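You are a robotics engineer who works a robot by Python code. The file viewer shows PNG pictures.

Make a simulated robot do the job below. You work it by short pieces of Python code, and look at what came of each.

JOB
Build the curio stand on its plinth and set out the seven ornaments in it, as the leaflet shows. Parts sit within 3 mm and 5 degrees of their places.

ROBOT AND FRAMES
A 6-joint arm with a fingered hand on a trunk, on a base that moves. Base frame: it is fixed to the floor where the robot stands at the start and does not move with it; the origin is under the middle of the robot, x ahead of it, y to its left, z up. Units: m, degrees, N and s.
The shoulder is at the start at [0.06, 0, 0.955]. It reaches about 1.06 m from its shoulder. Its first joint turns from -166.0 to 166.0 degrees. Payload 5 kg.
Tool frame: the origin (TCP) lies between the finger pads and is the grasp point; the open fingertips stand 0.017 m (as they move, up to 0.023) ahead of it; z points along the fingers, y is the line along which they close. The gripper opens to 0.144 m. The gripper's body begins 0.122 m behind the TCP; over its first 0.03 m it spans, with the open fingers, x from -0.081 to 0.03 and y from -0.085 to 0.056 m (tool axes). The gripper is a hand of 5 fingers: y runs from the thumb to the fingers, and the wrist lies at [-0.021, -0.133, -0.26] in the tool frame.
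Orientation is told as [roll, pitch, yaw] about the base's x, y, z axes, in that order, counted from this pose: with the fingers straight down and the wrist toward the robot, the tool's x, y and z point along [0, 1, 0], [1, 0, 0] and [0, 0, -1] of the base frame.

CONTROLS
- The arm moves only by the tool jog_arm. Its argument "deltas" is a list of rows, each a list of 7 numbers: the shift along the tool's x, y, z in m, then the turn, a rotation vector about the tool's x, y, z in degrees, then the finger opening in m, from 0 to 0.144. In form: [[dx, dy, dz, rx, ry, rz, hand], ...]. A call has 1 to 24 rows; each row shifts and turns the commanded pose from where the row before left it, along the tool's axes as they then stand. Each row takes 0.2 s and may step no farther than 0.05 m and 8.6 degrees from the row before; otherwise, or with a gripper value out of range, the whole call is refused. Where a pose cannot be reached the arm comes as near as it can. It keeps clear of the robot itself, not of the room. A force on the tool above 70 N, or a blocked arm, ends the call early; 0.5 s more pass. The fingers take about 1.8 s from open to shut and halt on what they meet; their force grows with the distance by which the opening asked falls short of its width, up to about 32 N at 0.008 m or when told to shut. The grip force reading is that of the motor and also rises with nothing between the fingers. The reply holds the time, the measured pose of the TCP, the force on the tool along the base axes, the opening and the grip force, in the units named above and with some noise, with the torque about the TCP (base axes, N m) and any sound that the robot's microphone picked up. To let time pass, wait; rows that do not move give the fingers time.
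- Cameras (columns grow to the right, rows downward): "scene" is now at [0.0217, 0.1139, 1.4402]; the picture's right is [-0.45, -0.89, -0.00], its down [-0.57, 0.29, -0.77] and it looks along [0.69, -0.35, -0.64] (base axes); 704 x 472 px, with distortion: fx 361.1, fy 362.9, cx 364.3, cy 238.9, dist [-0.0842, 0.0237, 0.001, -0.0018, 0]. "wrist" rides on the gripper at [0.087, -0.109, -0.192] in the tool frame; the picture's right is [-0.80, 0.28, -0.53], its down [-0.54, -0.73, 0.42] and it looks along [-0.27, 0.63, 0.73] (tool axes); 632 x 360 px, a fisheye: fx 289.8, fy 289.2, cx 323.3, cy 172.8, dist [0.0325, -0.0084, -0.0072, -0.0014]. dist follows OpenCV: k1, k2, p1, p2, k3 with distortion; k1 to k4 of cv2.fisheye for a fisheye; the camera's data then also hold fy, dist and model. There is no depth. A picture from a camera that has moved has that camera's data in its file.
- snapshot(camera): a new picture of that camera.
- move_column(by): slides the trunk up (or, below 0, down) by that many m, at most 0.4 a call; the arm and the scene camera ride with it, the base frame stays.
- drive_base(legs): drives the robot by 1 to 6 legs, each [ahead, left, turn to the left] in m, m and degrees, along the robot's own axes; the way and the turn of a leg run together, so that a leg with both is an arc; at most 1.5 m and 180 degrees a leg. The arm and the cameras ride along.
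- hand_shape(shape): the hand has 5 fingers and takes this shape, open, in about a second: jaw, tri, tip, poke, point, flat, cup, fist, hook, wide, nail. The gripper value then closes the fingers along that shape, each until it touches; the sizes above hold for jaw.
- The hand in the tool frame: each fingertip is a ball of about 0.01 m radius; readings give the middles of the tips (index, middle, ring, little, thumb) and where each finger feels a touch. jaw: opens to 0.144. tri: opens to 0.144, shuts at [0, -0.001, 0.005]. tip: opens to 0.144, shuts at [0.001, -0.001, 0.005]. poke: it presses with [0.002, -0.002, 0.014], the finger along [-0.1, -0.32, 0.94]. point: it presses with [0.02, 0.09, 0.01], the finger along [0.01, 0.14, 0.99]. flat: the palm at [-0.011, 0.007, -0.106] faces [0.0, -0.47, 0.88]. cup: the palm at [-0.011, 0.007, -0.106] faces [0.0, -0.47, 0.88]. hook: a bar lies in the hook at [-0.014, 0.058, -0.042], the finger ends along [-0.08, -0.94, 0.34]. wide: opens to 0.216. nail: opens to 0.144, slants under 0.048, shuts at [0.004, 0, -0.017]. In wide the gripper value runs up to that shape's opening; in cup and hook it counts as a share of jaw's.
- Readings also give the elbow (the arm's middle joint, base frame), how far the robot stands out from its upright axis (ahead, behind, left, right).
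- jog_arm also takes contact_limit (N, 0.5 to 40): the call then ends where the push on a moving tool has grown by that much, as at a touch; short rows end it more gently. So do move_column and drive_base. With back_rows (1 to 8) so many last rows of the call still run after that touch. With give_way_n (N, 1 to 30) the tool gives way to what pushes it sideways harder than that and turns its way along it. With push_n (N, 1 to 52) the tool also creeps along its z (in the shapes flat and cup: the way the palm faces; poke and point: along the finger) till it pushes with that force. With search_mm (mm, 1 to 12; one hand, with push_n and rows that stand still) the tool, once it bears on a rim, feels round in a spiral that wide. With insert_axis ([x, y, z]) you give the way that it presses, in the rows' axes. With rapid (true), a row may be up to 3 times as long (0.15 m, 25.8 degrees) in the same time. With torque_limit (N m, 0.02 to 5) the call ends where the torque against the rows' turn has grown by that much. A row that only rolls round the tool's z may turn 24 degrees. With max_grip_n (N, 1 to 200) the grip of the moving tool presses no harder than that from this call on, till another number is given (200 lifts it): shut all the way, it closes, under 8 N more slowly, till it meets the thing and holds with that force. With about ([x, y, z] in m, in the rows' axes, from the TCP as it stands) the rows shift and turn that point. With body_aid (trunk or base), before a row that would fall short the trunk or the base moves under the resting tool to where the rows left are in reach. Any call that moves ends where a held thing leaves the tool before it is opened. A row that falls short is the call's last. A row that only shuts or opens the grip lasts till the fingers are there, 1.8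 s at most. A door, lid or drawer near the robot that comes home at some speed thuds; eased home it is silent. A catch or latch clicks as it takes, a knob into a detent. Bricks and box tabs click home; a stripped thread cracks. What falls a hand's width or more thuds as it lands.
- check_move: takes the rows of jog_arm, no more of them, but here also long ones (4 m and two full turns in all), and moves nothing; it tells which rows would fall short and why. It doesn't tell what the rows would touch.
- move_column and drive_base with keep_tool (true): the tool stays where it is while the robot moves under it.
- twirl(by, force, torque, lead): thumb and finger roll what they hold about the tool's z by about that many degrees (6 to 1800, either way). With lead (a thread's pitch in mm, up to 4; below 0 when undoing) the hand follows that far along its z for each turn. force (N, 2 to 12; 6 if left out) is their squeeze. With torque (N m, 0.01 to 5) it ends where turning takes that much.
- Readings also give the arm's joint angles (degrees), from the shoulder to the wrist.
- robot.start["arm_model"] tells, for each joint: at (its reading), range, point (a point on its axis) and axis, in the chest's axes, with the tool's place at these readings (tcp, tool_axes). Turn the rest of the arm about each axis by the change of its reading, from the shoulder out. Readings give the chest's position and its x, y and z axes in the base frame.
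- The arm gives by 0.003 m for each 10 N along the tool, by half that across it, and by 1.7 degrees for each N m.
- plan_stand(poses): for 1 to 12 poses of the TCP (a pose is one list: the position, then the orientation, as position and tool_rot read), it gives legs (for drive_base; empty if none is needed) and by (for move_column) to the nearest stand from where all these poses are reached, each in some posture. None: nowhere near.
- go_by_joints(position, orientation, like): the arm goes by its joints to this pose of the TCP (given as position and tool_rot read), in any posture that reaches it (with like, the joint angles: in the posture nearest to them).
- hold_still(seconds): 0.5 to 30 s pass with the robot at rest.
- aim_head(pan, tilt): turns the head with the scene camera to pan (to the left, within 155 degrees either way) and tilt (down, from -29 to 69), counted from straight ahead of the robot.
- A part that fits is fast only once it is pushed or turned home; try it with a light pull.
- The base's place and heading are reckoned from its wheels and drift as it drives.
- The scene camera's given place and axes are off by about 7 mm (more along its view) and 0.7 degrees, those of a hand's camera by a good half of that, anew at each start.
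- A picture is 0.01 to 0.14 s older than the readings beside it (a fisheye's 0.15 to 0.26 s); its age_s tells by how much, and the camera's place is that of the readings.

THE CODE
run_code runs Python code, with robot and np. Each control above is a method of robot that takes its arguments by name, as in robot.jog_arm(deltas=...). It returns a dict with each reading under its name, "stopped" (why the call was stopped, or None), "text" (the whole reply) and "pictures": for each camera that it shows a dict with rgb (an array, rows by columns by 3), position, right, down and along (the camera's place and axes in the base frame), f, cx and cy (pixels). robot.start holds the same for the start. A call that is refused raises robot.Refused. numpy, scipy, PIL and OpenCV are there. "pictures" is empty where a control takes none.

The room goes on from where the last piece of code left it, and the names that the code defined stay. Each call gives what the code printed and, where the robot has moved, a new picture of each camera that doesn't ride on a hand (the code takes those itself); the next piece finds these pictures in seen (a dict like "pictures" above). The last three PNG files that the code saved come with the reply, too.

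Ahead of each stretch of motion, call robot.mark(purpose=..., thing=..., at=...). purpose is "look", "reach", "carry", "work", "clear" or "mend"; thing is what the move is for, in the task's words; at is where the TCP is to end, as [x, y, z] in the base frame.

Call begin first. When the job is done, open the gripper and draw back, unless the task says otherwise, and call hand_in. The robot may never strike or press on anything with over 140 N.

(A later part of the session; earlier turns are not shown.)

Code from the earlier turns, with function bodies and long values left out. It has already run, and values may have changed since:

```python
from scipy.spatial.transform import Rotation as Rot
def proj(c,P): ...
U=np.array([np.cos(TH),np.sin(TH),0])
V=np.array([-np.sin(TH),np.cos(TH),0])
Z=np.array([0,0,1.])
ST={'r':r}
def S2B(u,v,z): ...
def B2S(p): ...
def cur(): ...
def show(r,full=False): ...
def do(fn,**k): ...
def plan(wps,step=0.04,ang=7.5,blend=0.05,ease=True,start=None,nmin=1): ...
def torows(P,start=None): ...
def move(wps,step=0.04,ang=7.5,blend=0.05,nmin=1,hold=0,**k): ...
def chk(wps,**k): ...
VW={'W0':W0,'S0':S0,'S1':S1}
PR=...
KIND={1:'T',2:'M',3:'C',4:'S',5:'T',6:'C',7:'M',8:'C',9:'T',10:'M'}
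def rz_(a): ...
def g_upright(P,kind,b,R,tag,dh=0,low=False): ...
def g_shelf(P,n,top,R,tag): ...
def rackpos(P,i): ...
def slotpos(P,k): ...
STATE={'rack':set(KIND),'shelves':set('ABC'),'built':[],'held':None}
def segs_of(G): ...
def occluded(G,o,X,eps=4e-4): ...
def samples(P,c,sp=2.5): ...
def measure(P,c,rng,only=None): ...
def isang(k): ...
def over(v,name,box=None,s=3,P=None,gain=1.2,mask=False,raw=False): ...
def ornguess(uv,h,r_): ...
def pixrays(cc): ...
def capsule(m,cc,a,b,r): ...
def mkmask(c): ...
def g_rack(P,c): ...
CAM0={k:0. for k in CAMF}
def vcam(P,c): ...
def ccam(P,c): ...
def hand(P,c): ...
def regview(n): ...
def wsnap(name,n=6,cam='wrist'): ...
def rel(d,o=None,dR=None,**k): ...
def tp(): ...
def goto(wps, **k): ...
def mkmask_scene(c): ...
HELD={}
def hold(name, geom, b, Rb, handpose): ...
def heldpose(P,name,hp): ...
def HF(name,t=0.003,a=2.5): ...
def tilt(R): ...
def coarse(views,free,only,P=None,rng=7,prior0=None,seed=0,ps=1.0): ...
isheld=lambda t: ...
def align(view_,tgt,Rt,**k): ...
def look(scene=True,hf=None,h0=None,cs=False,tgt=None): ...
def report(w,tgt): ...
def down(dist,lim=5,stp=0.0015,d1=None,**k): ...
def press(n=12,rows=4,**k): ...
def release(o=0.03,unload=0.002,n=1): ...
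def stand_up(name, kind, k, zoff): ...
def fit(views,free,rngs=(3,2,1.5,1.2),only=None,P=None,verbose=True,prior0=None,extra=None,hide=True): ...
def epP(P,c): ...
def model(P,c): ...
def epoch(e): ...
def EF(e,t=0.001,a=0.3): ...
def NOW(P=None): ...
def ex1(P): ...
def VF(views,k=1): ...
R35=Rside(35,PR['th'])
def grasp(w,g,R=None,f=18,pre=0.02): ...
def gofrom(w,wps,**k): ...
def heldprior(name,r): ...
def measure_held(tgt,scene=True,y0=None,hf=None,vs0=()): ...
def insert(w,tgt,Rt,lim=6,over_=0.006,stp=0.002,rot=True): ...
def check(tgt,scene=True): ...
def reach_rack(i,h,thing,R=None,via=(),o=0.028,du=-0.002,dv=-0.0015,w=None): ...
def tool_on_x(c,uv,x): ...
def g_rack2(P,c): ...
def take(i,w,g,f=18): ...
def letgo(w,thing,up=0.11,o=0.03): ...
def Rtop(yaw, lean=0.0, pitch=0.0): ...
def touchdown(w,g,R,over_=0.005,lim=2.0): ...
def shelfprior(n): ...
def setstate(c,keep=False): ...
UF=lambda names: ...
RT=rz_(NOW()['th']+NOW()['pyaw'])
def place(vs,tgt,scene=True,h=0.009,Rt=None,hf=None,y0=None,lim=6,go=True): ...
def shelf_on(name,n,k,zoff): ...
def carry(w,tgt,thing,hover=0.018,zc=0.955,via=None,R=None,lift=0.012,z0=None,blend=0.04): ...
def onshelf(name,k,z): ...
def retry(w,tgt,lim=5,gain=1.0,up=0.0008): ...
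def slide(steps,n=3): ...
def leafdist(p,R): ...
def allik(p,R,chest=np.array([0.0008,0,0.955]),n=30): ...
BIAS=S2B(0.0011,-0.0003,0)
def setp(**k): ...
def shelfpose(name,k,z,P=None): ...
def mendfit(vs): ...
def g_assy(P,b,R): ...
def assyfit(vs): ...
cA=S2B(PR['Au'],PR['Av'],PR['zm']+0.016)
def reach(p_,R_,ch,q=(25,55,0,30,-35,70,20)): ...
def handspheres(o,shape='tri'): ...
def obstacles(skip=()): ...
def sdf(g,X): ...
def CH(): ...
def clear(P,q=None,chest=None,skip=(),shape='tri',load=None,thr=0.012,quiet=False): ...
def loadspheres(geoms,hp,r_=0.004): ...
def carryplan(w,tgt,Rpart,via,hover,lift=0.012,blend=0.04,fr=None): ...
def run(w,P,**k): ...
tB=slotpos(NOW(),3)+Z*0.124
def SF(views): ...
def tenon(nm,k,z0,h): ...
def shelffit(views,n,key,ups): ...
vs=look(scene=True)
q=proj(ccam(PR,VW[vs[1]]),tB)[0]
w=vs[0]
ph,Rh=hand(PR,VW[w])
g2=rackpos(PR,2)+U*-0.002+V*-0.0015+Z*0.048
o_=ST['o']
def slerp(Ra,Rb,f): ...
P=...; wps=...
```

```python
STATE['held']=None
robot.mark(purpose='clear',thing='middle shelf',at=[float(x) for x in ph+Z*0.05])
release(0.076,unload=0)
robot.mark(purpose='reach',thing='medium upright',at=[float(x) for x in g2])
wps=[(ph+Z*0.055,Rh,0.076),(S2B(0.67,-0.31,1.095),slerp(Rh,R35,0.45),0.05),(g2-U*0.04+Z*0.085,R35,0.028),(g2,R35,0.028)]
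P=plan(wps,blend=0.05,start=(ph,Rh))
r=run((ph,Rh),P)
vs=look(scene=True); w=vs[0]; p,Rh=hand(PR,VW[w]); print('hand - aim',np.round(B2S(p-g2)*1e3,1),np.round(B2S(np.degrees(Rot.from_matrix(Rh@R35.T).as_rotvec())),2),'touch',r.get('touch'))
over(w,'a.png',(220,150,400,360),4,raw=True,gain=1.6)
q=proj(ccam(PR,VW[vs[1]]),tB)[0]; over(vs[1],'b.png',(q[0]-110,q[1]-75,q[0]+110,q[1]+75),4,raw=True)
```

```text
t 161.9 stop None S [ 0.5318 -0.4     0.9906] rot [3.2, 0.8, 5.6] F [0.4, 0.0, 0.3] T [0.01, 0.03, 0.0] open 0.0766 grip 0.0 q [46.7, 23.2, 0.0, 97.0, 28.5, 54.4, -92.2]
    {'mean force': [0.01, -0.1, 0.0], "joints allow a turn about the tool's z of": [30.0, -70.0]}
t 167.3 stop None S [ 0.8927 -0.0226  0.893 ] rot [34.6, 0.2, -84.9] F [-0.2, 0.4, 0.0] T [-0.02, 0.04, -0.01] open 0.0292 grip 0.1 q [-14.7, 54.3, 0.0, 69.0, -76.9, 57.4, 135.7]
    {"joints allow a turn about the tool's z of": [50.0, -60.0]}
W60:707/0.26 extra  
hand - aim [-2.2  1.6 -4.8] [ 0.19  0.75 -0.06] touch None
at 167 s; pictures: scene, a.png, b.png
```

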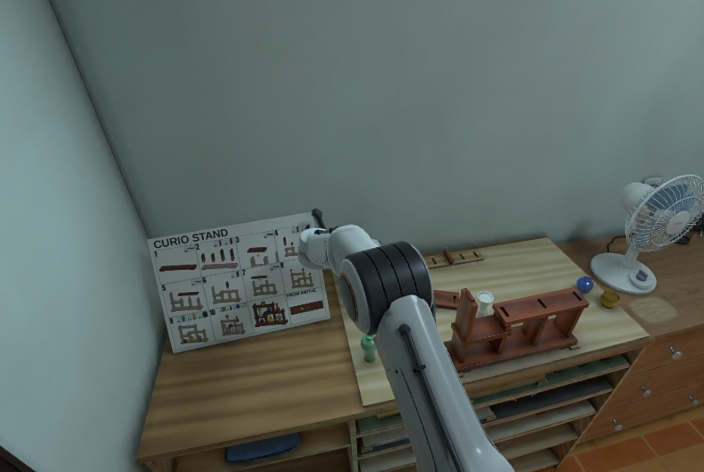

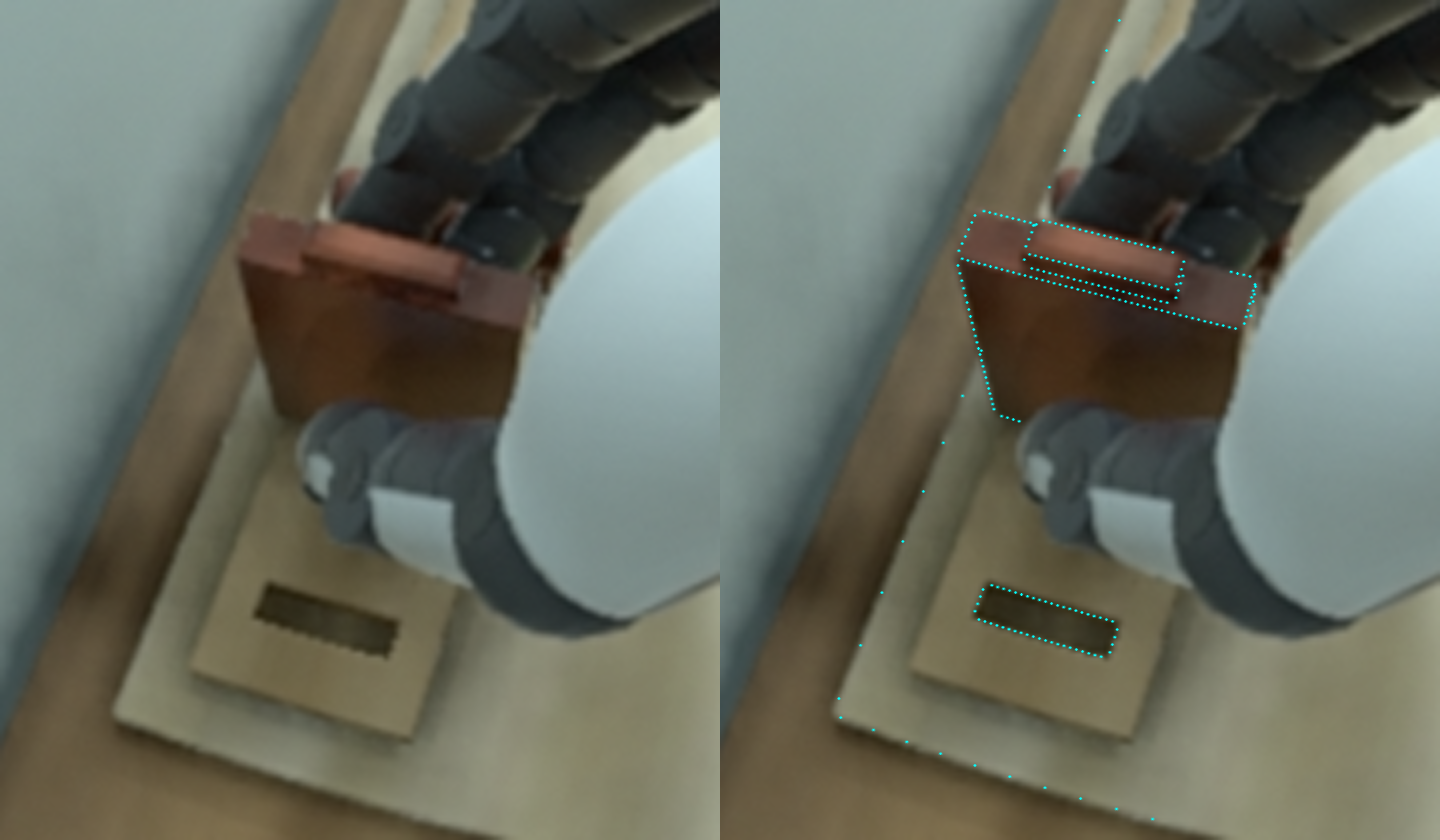

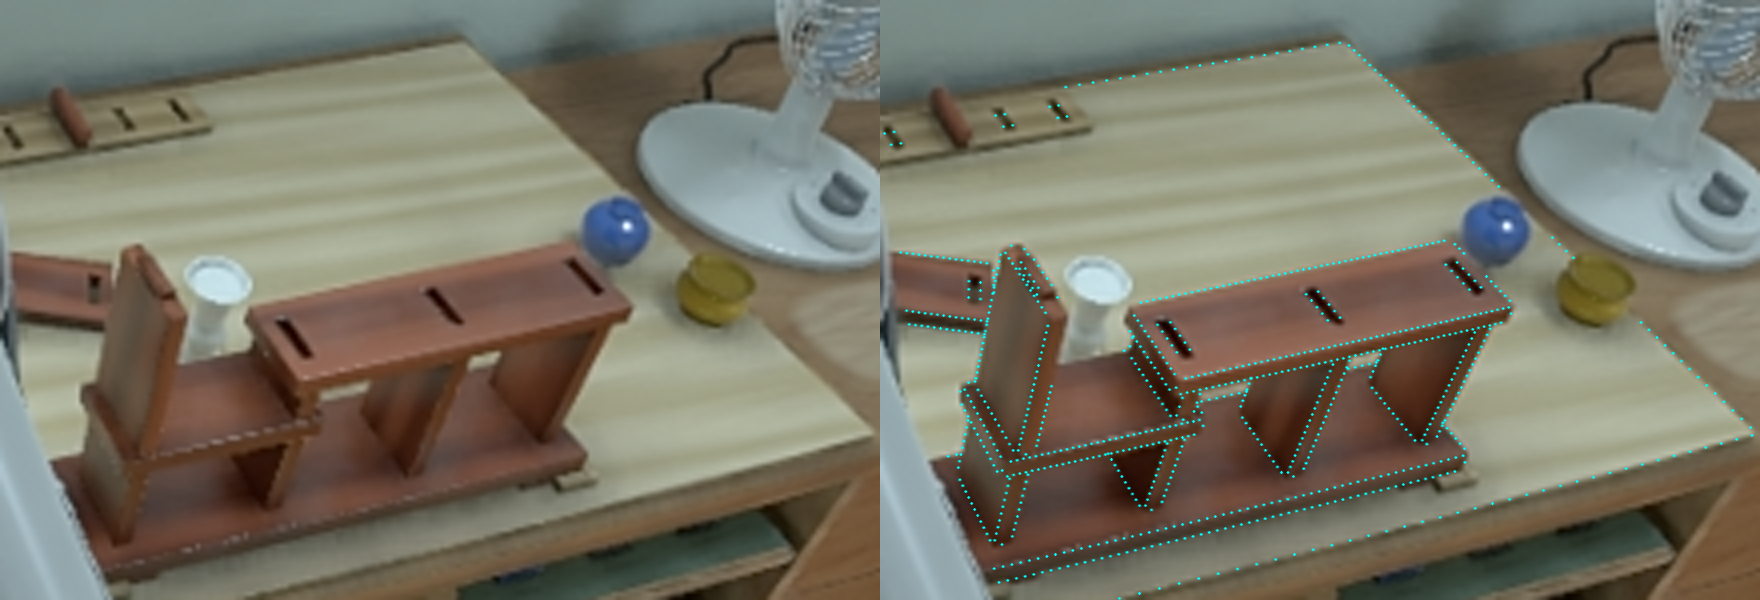

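```python
w,r=take(2,w,g2)
t5=onshelf('SB',3,0.124); print(B2S(t5))
ph,Rh=hand(PR,VW[w]); b,Rb=heldpose(PR,'h2',(ph,Rh))
L=loadspheres(STATE['held'](PR,{'name':w}),(ph,Rh))
for via in ([b+Z*0.07-U*0.005,S2B(0.72,-0.30,1.02),t5+Z*0.06],[b+Z*0.08-U*0.005,S2B(0.76,-0.36,1.0),t5+Z*0.06]):
    P=carryplan(w,t5+BIAS,RT,via,0.017)
    clear(P,load=L,thr=0.025)
```

```text
t 169.0 stop None S [ 0.8951 -0.0249  0.8972] rot [34.6, 0.2, -84.9] F [0.0, -0.9, -0.1] T [-0.02, 0.02, -0.02] open 0.009 grip 18.2 q [-14.5, 54.3, 0.0, 68.1, -76.4, 57.8, 134.5]
    {'mean force': [0.01, -0.24, 0.12], 'touch': [[0.0118, 0.0041, 0.0068], [-0.0126, 0.0044, 0.0044], None, None, [0.0008, -0.0076, 0.0024]], "joints allow a turn about the tool's z of": [50.0, -60.0]}
   tips [[0.0124, 0.0116, 0.0059], [-0.0121, 0.0117, 0.0045], [-0.0352, -0.0101, -0.0819], [-0.0512, -0.012, -0.0912], [0.0003, -0.0162, 0.0045]]
W61:622/0.28 extra  
in hand [ 0.0018  0.0018 -0.0484]
[ 0.5331 -0.3874  0.9881]
n 19 ik err 0.0000 q end [ 35   1   0 126 -62  13 113] q4 67..125 q6 13..60 max step 11 | load/rack -3@0, load/table 6@0, load/SB 11@18, cam/leaflet 17@0, little/gourd 20@0, load/U3t 20@18, load/wall 24@0, load/U3 25@18
n 21 ik err 0.0000 q end [ 35   1   0 126 -62  13 113] q4 67..125 q6 13..61 max step 11 | load/rack -3@0, load/table 6@0, load/SB 11@20, cam/leaflet 17@0, little/gourd 20@0, load/U3t 20@20, load/wall 24@0, load/U3 25@20
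at 169 s; pictures: scene
```

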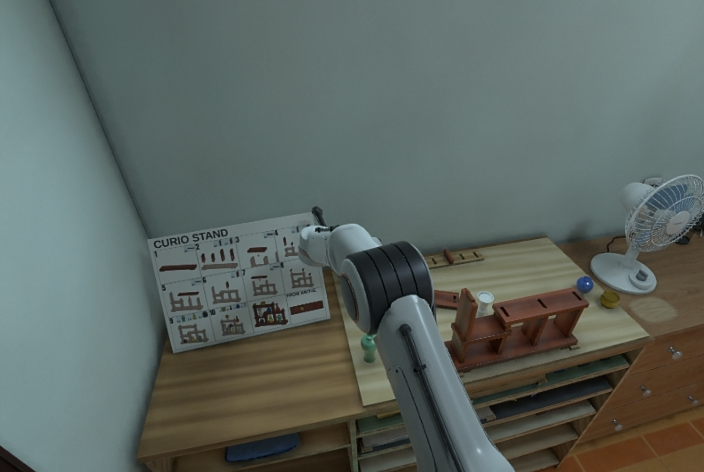

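```python
P=carryplan(w,t5+BIAS,RT,[b+Z*0.07-U*0.005,S2B(0.72,-0.30,1.025),t5+Z*0.06],0.017)
robot.mark(purpose='carry',thing='medium upright',at=[float(x) for x in P[-1][0]-Z*0.017])
r=run(w,P)
vs=measure_held(t5)
```

```text
t 174.0 stop None S [ 0.5301 -0.3914  1.0514] rot [34.5, -0.2, -84.9] F [-1.3, 0.5, -1.3] T [-0.01, 0.01, -0.05] open 0.0067 grip 17.7 q [34.6, 0.7, 0.0, 125.9, -66.3, 13.2, 116.9]
    {'touch': [[0.012, 0.0042, 0.0053], [-0.0118, 0.004, 0.0051], None, None, [-0.0004, -0.0078, 0.0045]], "joints allow a turn about the tool's z of": [200.0, 0.0]}
W62:231/0.17 extra  
coarse n 146 score 134.9 (was 118.4) h2x 0.6, h2y 0.6, h2z -0.1, h2u_a 1.07, h2v_a -0.28, h2z_a -0.53
coarse n 145 score 136.3 (was 134.8) h2x 0.7, h2y 0.5, h2z -0.1, h2u_a 0.65, h2v_a -0.55, h2z_a -0.38
W62:302/0.18 S62:687/0.23 extra  h2x 0.7±0.2, h2y 0.4±0.3, h2z -0.1±0.6, h2u_a 0.69±0.30, h2v_a -0.49±0.36, h2z_a -0.50±0.42
y0 0.00028835515518392594
part - target mm [ 2.4 -1.9 15.4] tilt [ 0.38 -0.58 -0.57]
at 174 s; pictures: scene, a.png, b.png
```

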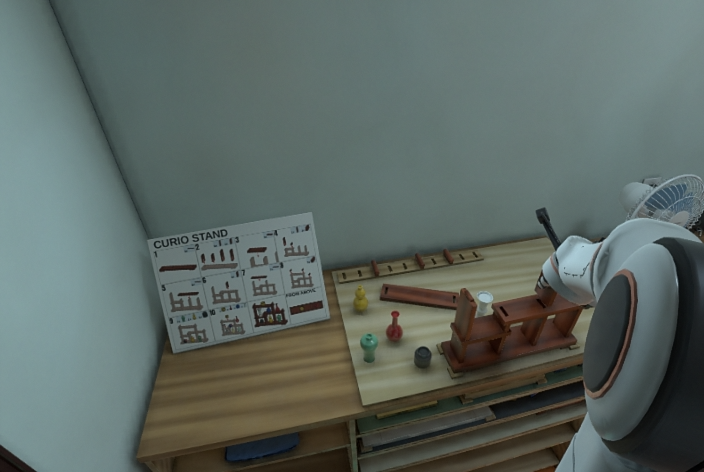

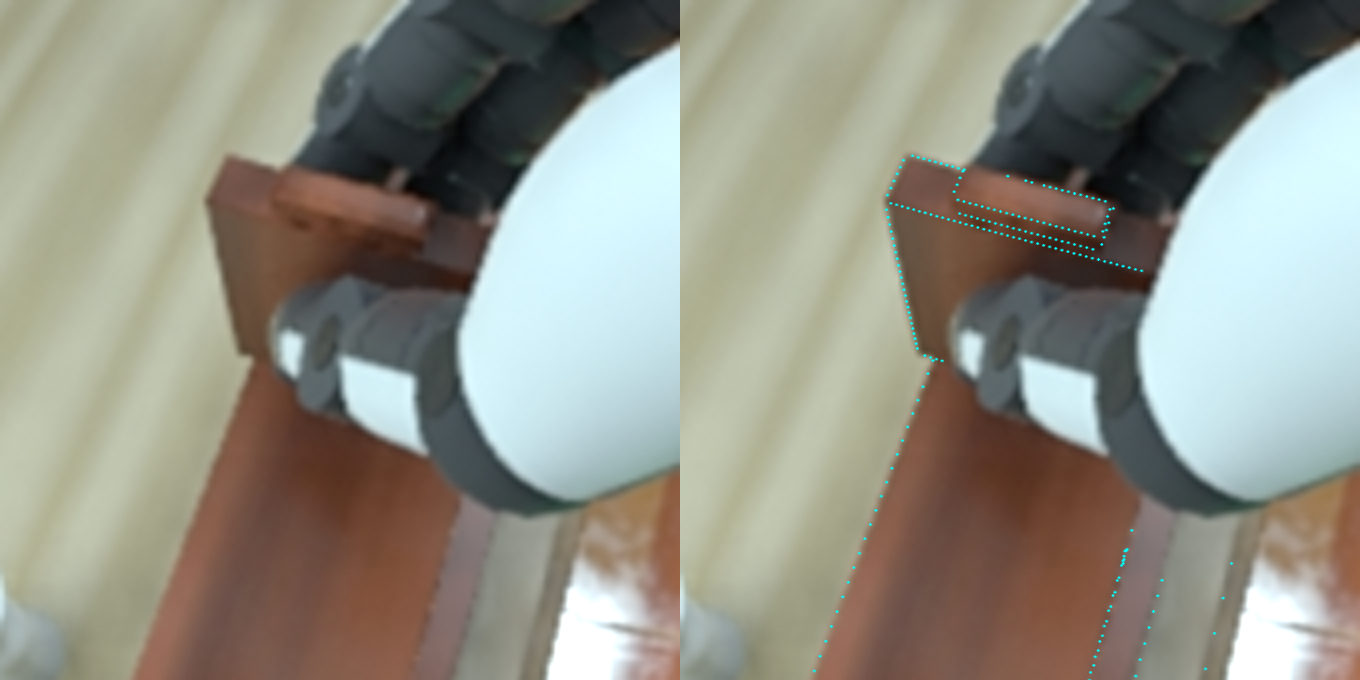

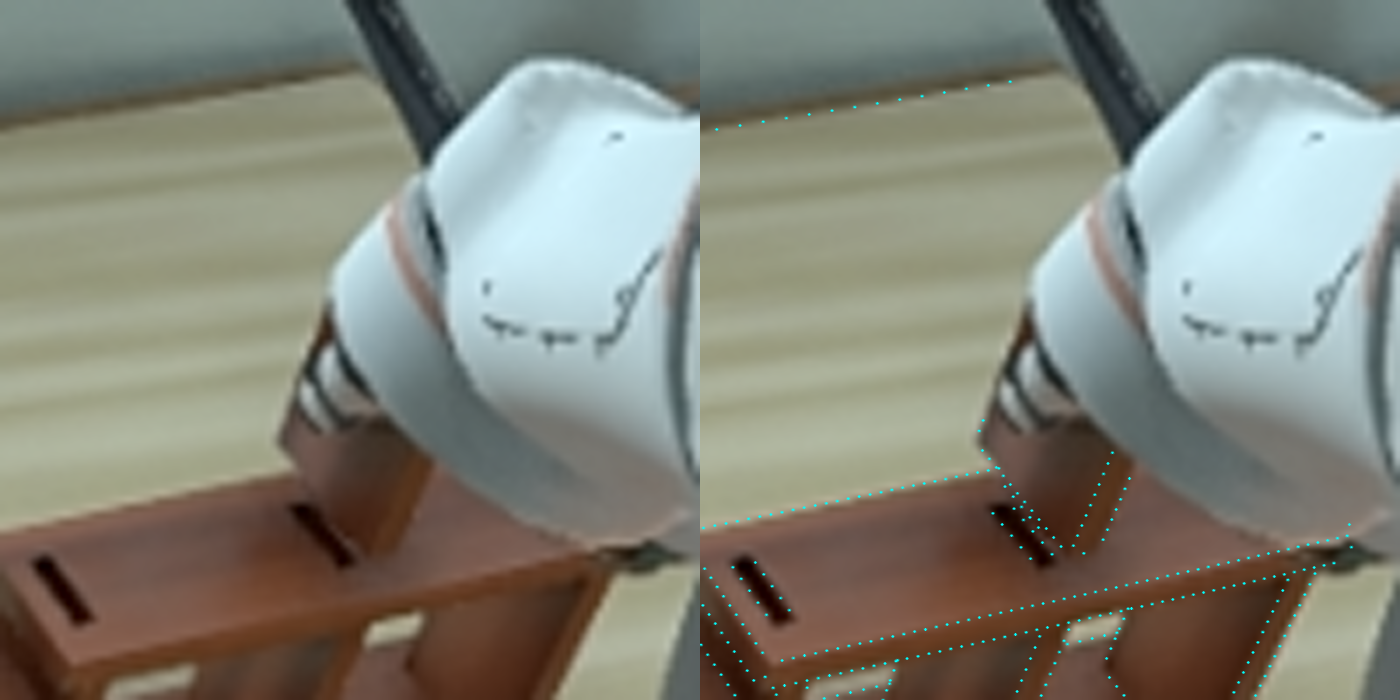

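```python
hf={'h2x':.001,'h2y':.001,'h2z':.0007,'h2u_a':2.,'h2v_a':1.2,'h2z_a':0.8}
sb={'SBx':.0006,'SBy':.0006,'SBz_a':0.4}
fit(['S60']+vs,{**hf,**sb,**VF([vs[0]]),**SF(['S60',vs[1]])},rngs=(1.5,1.2,1,1),prior0={**CAM0,**{k:0. for k in {**hf,**sb}}})
t5=onshelf('SB',3,0.124); report(vs[0],t5)
over(vs[0],'a.png',(0,0,632,360),2,raw=False,gain=1.2)
```

```text
S60:658/0.19 W62:302/0.19 S62:688/0.19 extra  h2x 0.7±0.2, h2y 0.4±0.3, h2z -0.0±0.6, h2u_a 0.69±0.30, h2v_a -0.57±0.36, h2z_a -0.49±0.43, SBx -0.5±0.2, SBy 0.1±0.2, SBz_a 0.06±0.15
part - target mm [ 2.6 -1.9 15.3] tilt [ 0.38 -0.72 -0.58]
at 174 s; pictures: a.png
```

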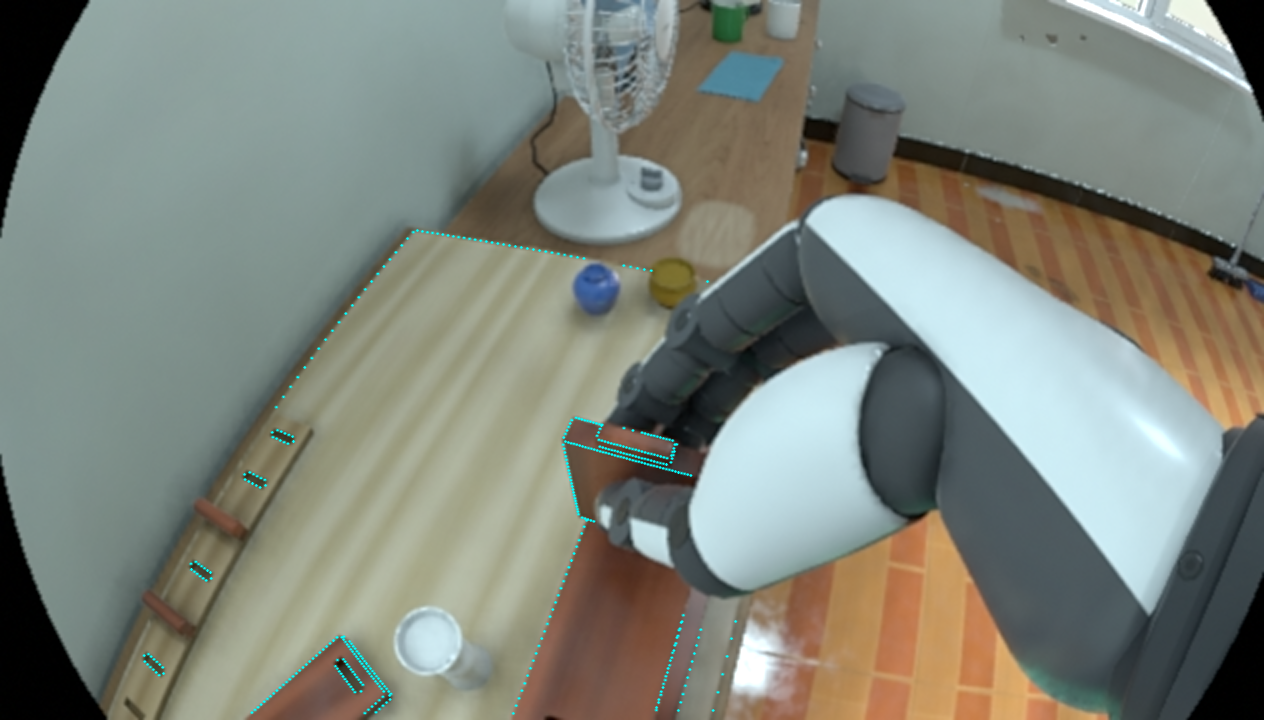

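```python
vsA=vs
r=align(vs[0],t5+BIAS+Z*0.0085,RT)
vs=measure_held(t5,vs0=vsA)
print(np.round(B2S(hand(PR,VW[vs[0]])[0]-cur()[0])*1e3,1), np.round(B2S(hand(PR,VW[vsA[0]])[0])*1e3,1),np.round(B2S(hand(PR,VW[vs[0]])[0])*1e3,1))
```

```text
t 174.7 stop None S [ 0.531  -0.3893  1.045 ] rot [34.0, 0.0, -83.9] F [0.3, -0.6, -0.2] T [-0.01, 0.0, 0.02] open 0.0068 grip 18.1 q [34.6, 1.1, 0.0, 126.2, -66.5, 12.3, 116.7]
    {'touch': [[0.012, 0.0042, 0.0046], [-0.0122, 0.0039, 0.0052], None, None, [-0.0005, -0.0074, 0.0036]], "joints allow a turn about the tool's z of": [200.0, 0.0]}
    err mm [1.7 0.2 0.4] deg [ 0.58 -0.22  0.42]
W63:245/0.17 extra  
W62:302/0.19 S62:686/0.19 W63:314/0.17 S63:681/0.22 extra  h2x 0.7±0.2, h2y 0.4±0.3, h2z -0.1±0.6, h2u_a 0.75±0.24, h2v_a -0.50±0.27, h2z_a -0.57±0.33
y0 0.00011335515518392614
part - target mm [2.4 1.6 9.3] tilt [ 0.6  -0.16  0.34]
[1.4 0.9 0.9] [ 532.  -391.7 1051.8] [ 532.4 -388.4 1045.9]
at 175 s; pictures: scene, a.png, b.png
```

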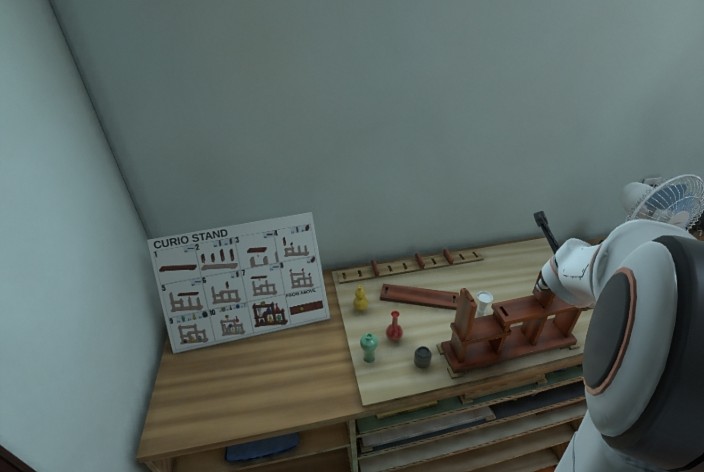

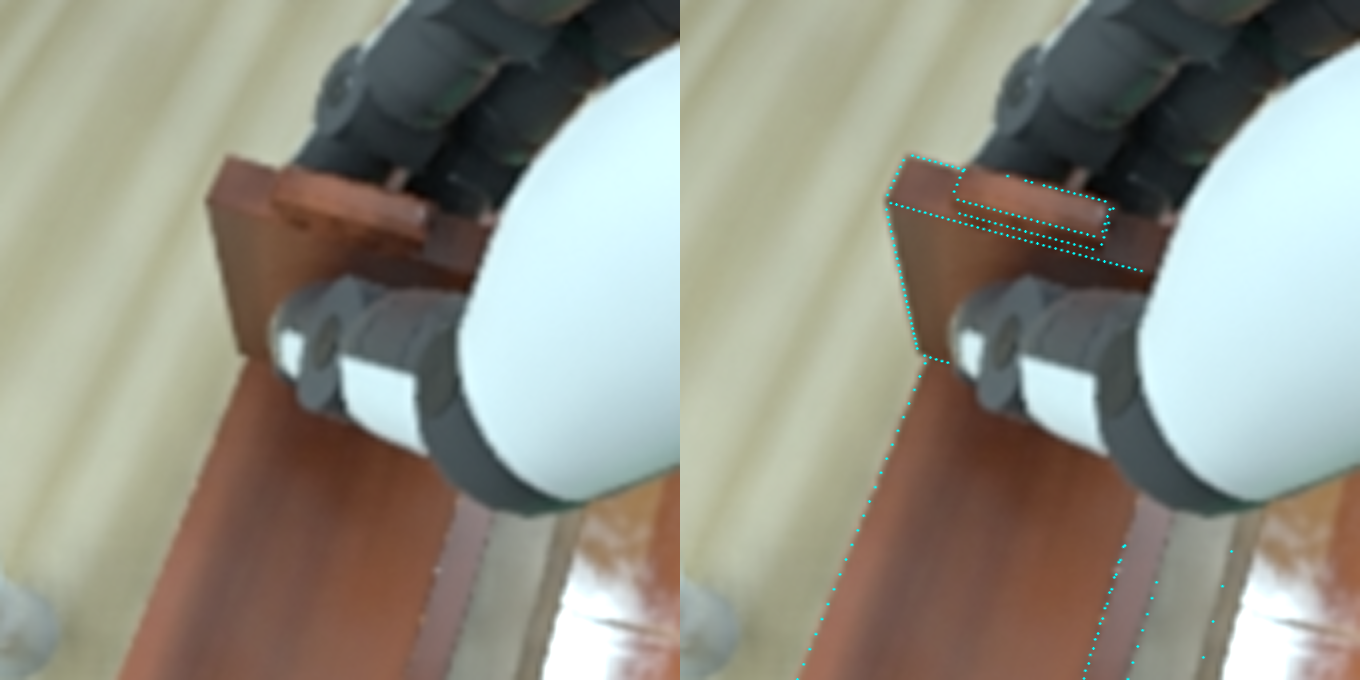

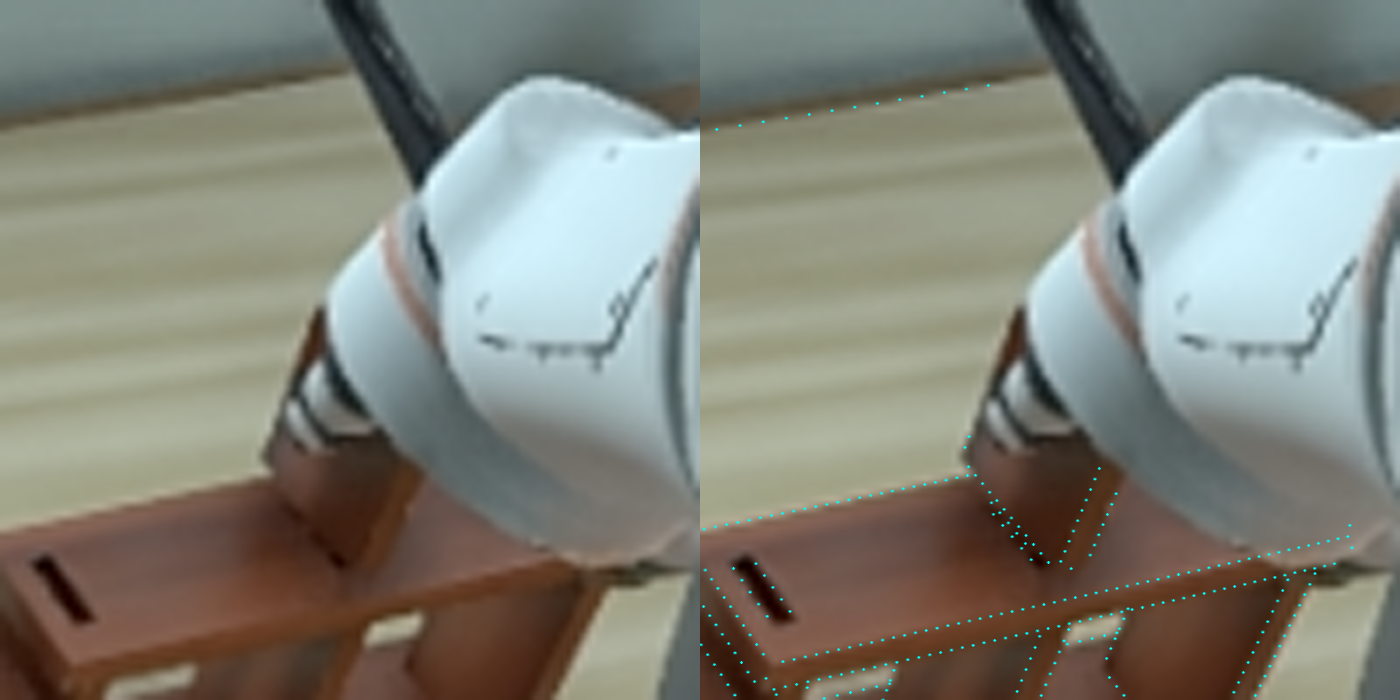

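```python
r=insert(vs[0],t5+BIAS,RT,lim=5,rot=False)
vs=check(t5)
```

```text
t 176.9 stop stopped in row 8: the force on the tool changed by as much as was asked; the commanded pose now lies on the row's line, as far along as the tool got S [ 0.5281 -0.392   1.0362] rot [33.9, -0.4, -83.9] F [1.1, 0.3, -0.7] T [-0.03, -0.03, 0.04] open 0.0066 grip 17.6 q [35.0, 2.0, 0.0, 126.8, -75.1, 11.6, 125.3]
    {'touch': [[0.0119, 0.0044, 0.0049], [-0.0117, 0.0042, 0.0053], None, None, [-0.0004, -0.0082, 0.0036]], "joints allow a turn about the tool's z of": [200.0, 0.0], 'stopped in row 8': "the force on the tool changed by as much as was asked; the commanded pose now lies on the row's line, as far along as the tool got"}
    moved [-2.9 -2.8 -8.8] to go was 9.3
W64:252/0.17 extra  
part - target mm [-0.1 -1.3 -0.4] tilt [0.11 0.06 0.37]
at 177 s; pictures: scene, a.png, b.png
```

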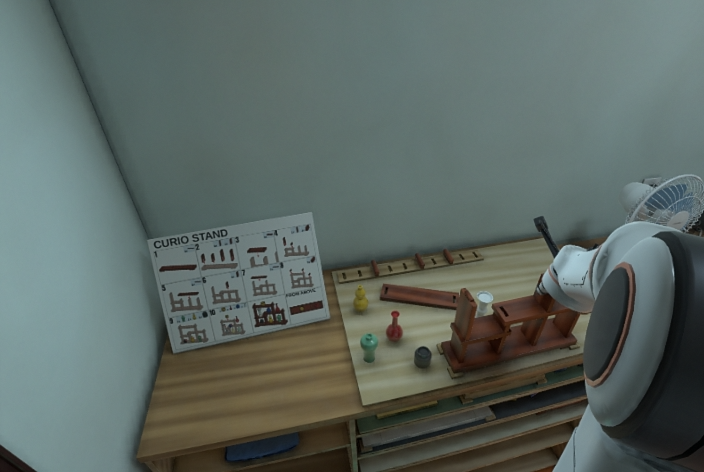

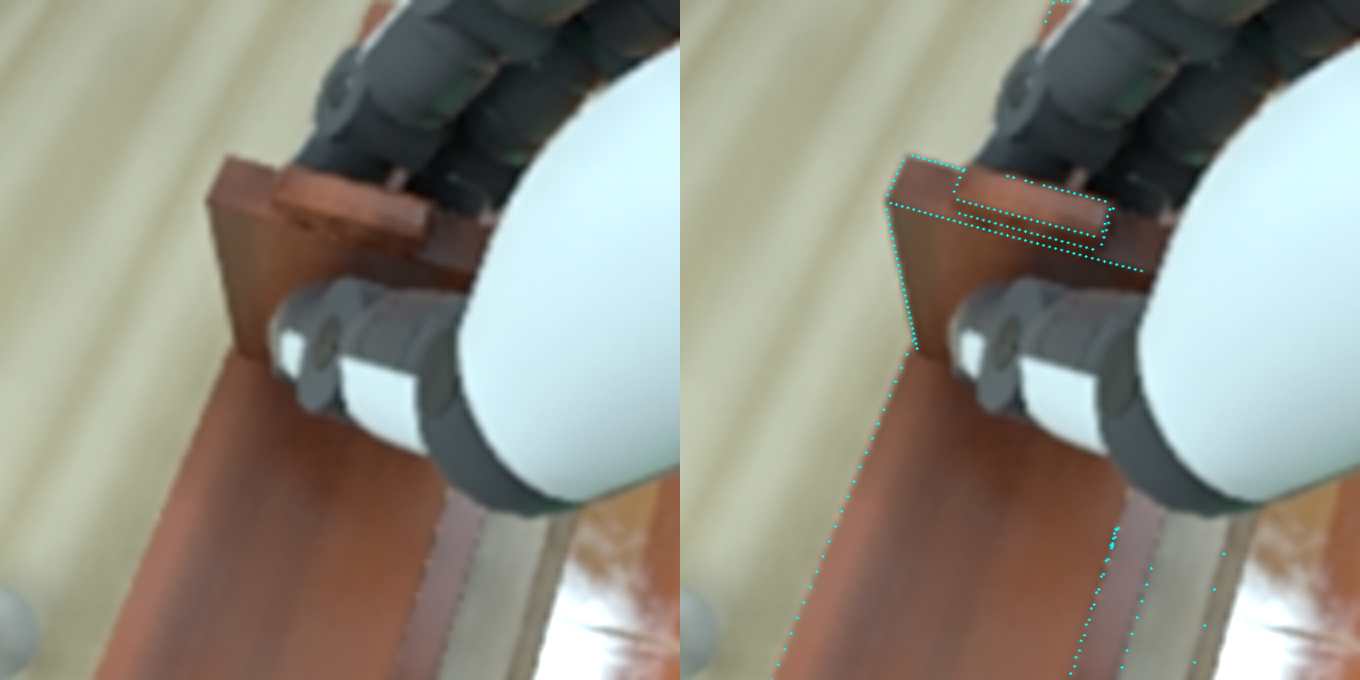

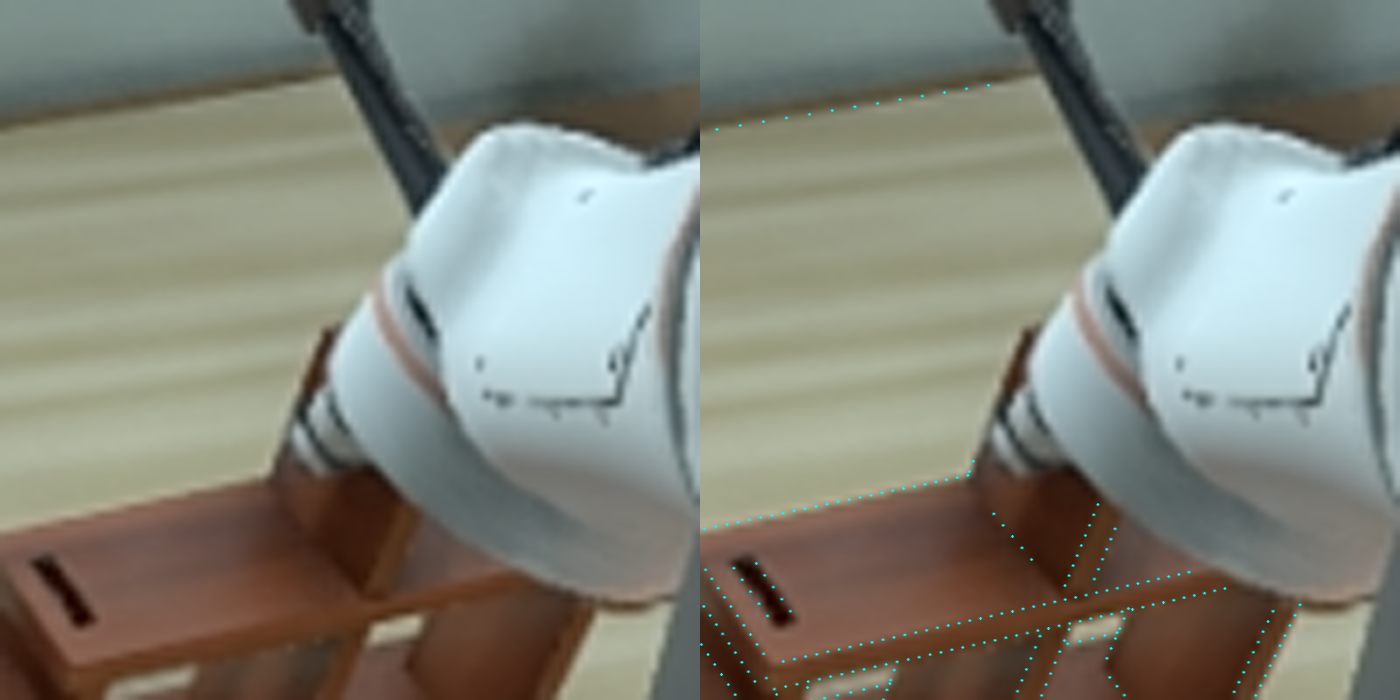

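```python
w=vs[0]; ph,Rh=hand(PR,VW[w])
stand_up('UM',KIND[2],3,lambda P:0.124)
print(KIND, B2S(cA), PR['Ayaw'], STATE['shelves'], HELD['hB'][0], HELD['hB'][1].T@HELD['hB'][0])
print({k:round(v,4) for k,v in PR.items() if k.startswith('A') or k.startswith('UT')})
```

```text
{1: 'T', 2: 'M', 3: 'C', 4: 'S', 5: 'T', 6: 'C', 7: 'M', 8: 'C', 9: 'T', 10: 'M'} [ 0.7568 -0.1721  0.8559] -24.125313900922947 {'A'} [ 0.012 -0.001  0.004] [-0.0009  0.0121 -0.0035]
{'Au': 0.7568, 'Av': -0.1721, 'Ayaw': -24.1253, 'UTx': -0.0003, 'UTy': 0.0, 'UTu_a': -0.1208, 'UTv_a': 0.0, 'UTz_a': 1.5714, 'UTdz': -0.0001}
at 177 s; pictures: none, as the robot has not moved
```

```python
RgA=Rtop(5+PR['Ayaw'],-0.5); RA=rz_(PR['th']+PR['Ayaw'])
gA=cA.copy(); gA[2]=PR['zm']+0.0175; gA=gA-RA[:,1]*0.006+RA[:,0]*0.001
print(B2S(gA), PR['sT'], PR['sW'])
o_=ST['o']; ST['o']=0.03
for mid,f in (((0.64,-0.33,1.11),0.4),((0.66,-0.30,1.11),0.55)):
    wps=[(ph+Z*0.06,Rh,0.03),(S2B(*mid),slerp(Rh,RgA,f),0.05),(gA+Z*0.10,RgA,0.074),(gA+Z*0.02,RgA,0.074)]
    P=plan(wps,blend=0.05,start=(ph,Rh))
    q,_,_=clear(P,thr=0.025)
ST['o']=o_
clear([(gA,RgA,0.074)],q=q,thr=0.025)
tA=onshelf('SB',2,0.208); print(B2S(tA))
Rp=Rtop(5,-0.5)
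for dz in (0.06,0.02,0): clear([(tA+Z*(0.004+dz),Rp,0.056)],q=q,thr=0.025)
```

```text
[ 0.7553 -0.1779  0.8574] 0.013059824089707402 0.05931423010664162
n 14 ik err 0.0000 q end [  9  37   0  93 -29  17  28] q4 92..125 q6 13..25 max step 22 | thumbtip/UM 7@0, thumb/UM 7@0, thumbtip/UMt 10@0, thumb/UMt 10@0, indextip/UM 14@0, index/UM 14@0, middletip/UM 15@0, middle/UM 15@0, indextip/UMt 16@0, index/UMt 16@0, indextip/A 17@13, index/A 17@13, middletip/A 17@13, middle/A 17@13, thumbtip/A 17@13, thumb/A 17@13, middletip/UMt 20@0, middle/UMt 20@0, indextip/table 20@13, middletip/table 20@13, thumbtip/table 21@13, index/table 23@13, middle/table 23@13, thumb/table 25@13
n 15 ik err 0.0000 q end [  9  37   0  93 -29  17  28] q4 92..125 q6 13..27 max step 22 | thumbtip/UM 7@0, thumb/UM 7@0, thumbtip/UMt 10@0, thumb/UMt 10@0, indextip/UM 14@0, index/UM 14@0, middletip/UM 15@0, middle/UM 15@0, indextip/UMt 16@0, index/UMt 16@0, indextip/A 17@14, index/A 17@14, middletip/A 17@14, middle/A 17@14, thumbtip/A 17@14, thumb/A 17@14, middletip/UMt 19@2, middle/UMt 19@1, indextip/table 20@14, middletip/table 20@14, thumbtip/table 21@14, index/table 23@14, middle/table 23@14, thumb/table 25@14
n 1 ik err 0.0000 q end [  9  39   0  93 -32  15  32] q4 93..93 q6 15..15 max step 0 | indextip/table -0@0, middletip/table -0@0, thumbtip/table 1@0, index/table 3@0, middle/table 3@0, thumb/table 5@0, thumbtip/A 8@0, thumb/A 8@0, indextip/A 10@0, index/A 10@0, middletip/A 10@0, middle/A 10@0
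[ 0.5324 -0.2873  1.0721]
n 1 ik err 0.0000 q end [ 37   2   0 103  15  59 -72] q4 103..103 q6 58..58 max step 0 | 
n 1 ik err 0.0000 q end [ 37   3   0 108  20  53 -75] q4 107..107 q6 53..53 max step 0 | 
n 1 ik err 0.0000 q end [ 37   4   0 109  22  50 -76] q4 109..109 q6 50..50 max step 0 |
at 177 s; pictures: none, as the robot has not moved
```

```python
robot.mark(purpose='clear',thing='medium upright',at=[float(x) for x in ph+Z*0.06])
release(0.032,unload=0)
robot.mark(purpose='reach',thing='top shelf',at=[float(x) for x in gA])
wps=[(ph+Z*0.06,Rh,0.032),(S2B(0.64,-0.33,1.11),slerp(Rh,RgA,0.4),0.05),(gA+Z*0.10,RgA,0.074),(gA+Z*0.025,RgA,0.074)]
P=plan(wps,blend=0.05,start=(ph,Rh))
r=run((ph,Rh),P)
vs=look(scene=True); w=vs[0]
fit(vs,{'Au':.002,'Av':.002,'Ayaw':1.,**VF([w]),**SF([vs[1]])},rngs=(1.5,1.2,1),prior0=CAM0)
p,Rh=hand(PR,VW[w]); print('hand - aim',np.round(B2S(p-gA)*1e3,1),np.round(B2S(np.degrees(Rot.from_matrix(Rh@RgA.T).as_rotvec())),2))
over(w,'a.png',(100,60,560,360),2,raw=True,gain=1.3)
q=proj(ccam(PR,VW[vs[1]]),tB)[0]; over(vs[1],'b.png',(q[0]-110,q[1]-75,q[0]+110,q[1]+75),4,raw=True)
```

```text
t 178.6 stop None S [ 0.5279 -0.3921  1.0361] rot [33.7, -0.4, -84.0] F [-0.2, -0.4, -0.9] T [0.01, -0.05, -0.03] open 0.0316 grip 0.0 q [35.0, 2.0, 0.0, 126.8, -75.1, 11.6, 125.3]
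    {'mean force': [-0.05, 0.18, 0.31], "joints allow a turn about the tool's z of": [200.0, 0.0]}
t 182.7 stop None S [ 0.7557 -0.1792  0.8794] rot [0.5, 0.3, -19.4] F [0.0, 1.0, -0.7] T [0.01, 0.02, -0.05] open 0.0728 grip 0.0 q [9.0, 36.4, 0.0, 93.5, -27.2, 17.1, 26.4]
    {"joints allow a turn about the tool's z of": [0.0, 0.0]}
W65:255/0.26 extra  
W65:255/0.25 S65:433/0.19 extra  Au 756.9±0.3, Av -172.0±0.2, Ayaw -24.06±0.12
hand - aim [ 1.6  0.2 23.2] [ 0.4  -0.33 -0.13]
at 183 s; pictures: scene, a.png, b.png
```

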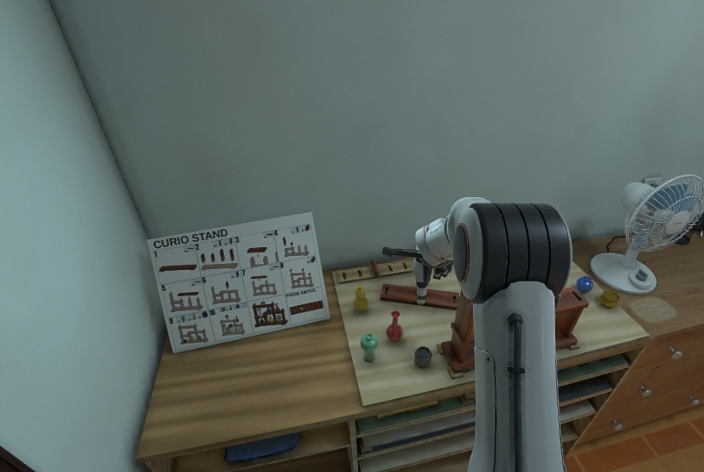

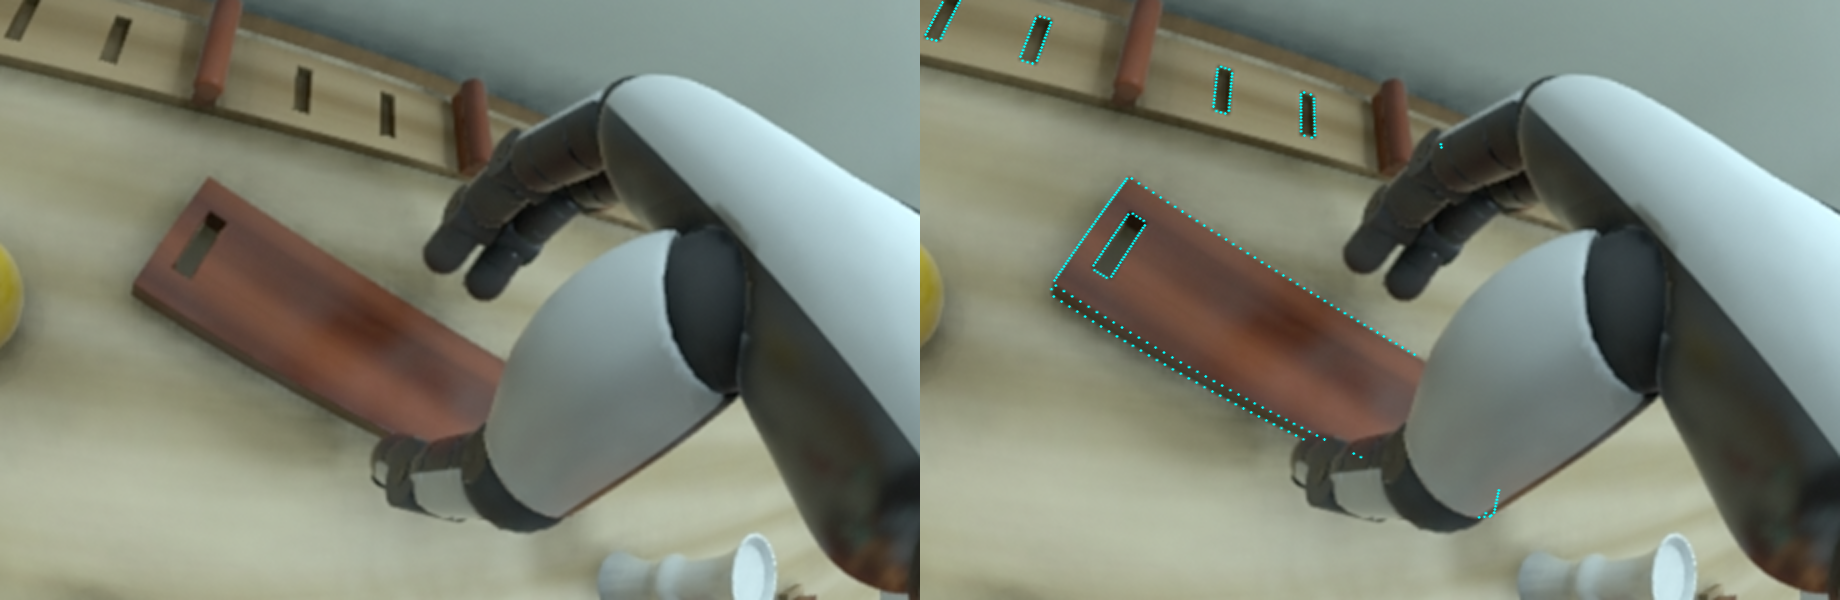

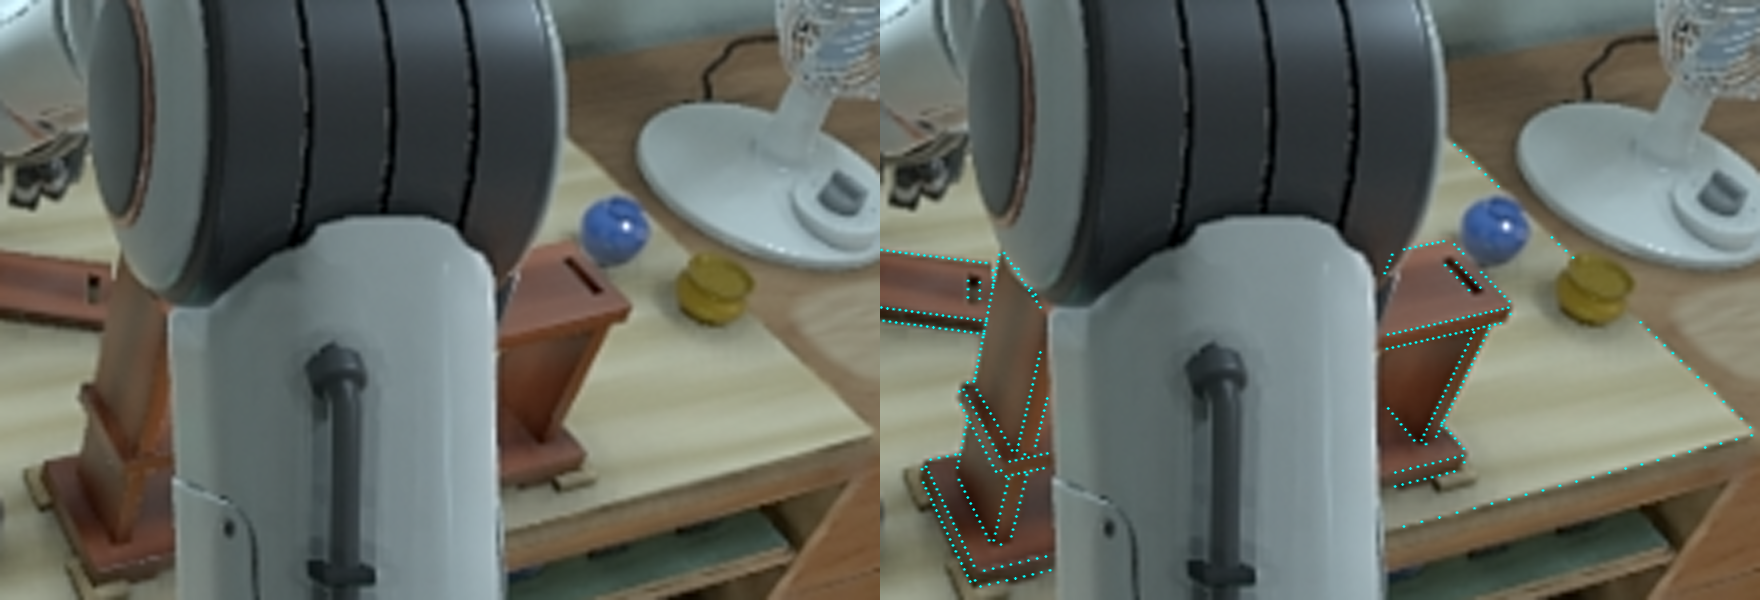

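```python
RA=rz_(PR['th']+PR['Ayaw']); RgA=Rtop(5+PR['Ayaw'],-0.5)
cA=S2B(PR['Au'],PR['Av'],cA[2]); gA=cA.copy(); gA[2]=PR['zm']+0.0175; gA=gA-RA[:,1]*0.004+RA[:,0]*0.000
w=touchdown(w,gA,RgA)
over(w,'a.png',(200,120,420,330),4,raw=True,gain=1.3)
print(RA.T@(hand(PR,VW[w])[0]-cA))
```

```text
t 185.2 stop stopped in row 9: the force on the tool changed by as much as was asked; the commanded pose now lies on the row's line, as far along as the tool got S [ 0.7529 -0.1774  0.8572] rot [-0.3, 0.6, -19.0] F [0.0, -1.3, 0.9] T [-0.01, -0.03, -0.02] open 0.0733 grip 0.1 q [8.7, 38.5, 0.0, 93.8, -32.6, 15.3, 32.4]
    {"joints allow a turn about the tool's z of": [0.0, 0.0], 'stopped in row 9': "the force on the tool changed by as much as was asked; the commanded pose now lies on the row's line, as far along as the tool got"}
W66:275/0.27 extra  
hand - aim [-0.8 -0.5 -0.1] [-0.35  0.2   0.14] [[0.0122, 0.0463, 0.0058], [-0.0137, 0.0472, 0.0059], [-0.0357, -0.0092, -0.0785], [-0.051, -0.0114, -0.088], [0.0001, -0.0485, 0.0037]]
[-0.0005 -0.0048  0.0014]
at 185 s; pictures: scene, a.png
```

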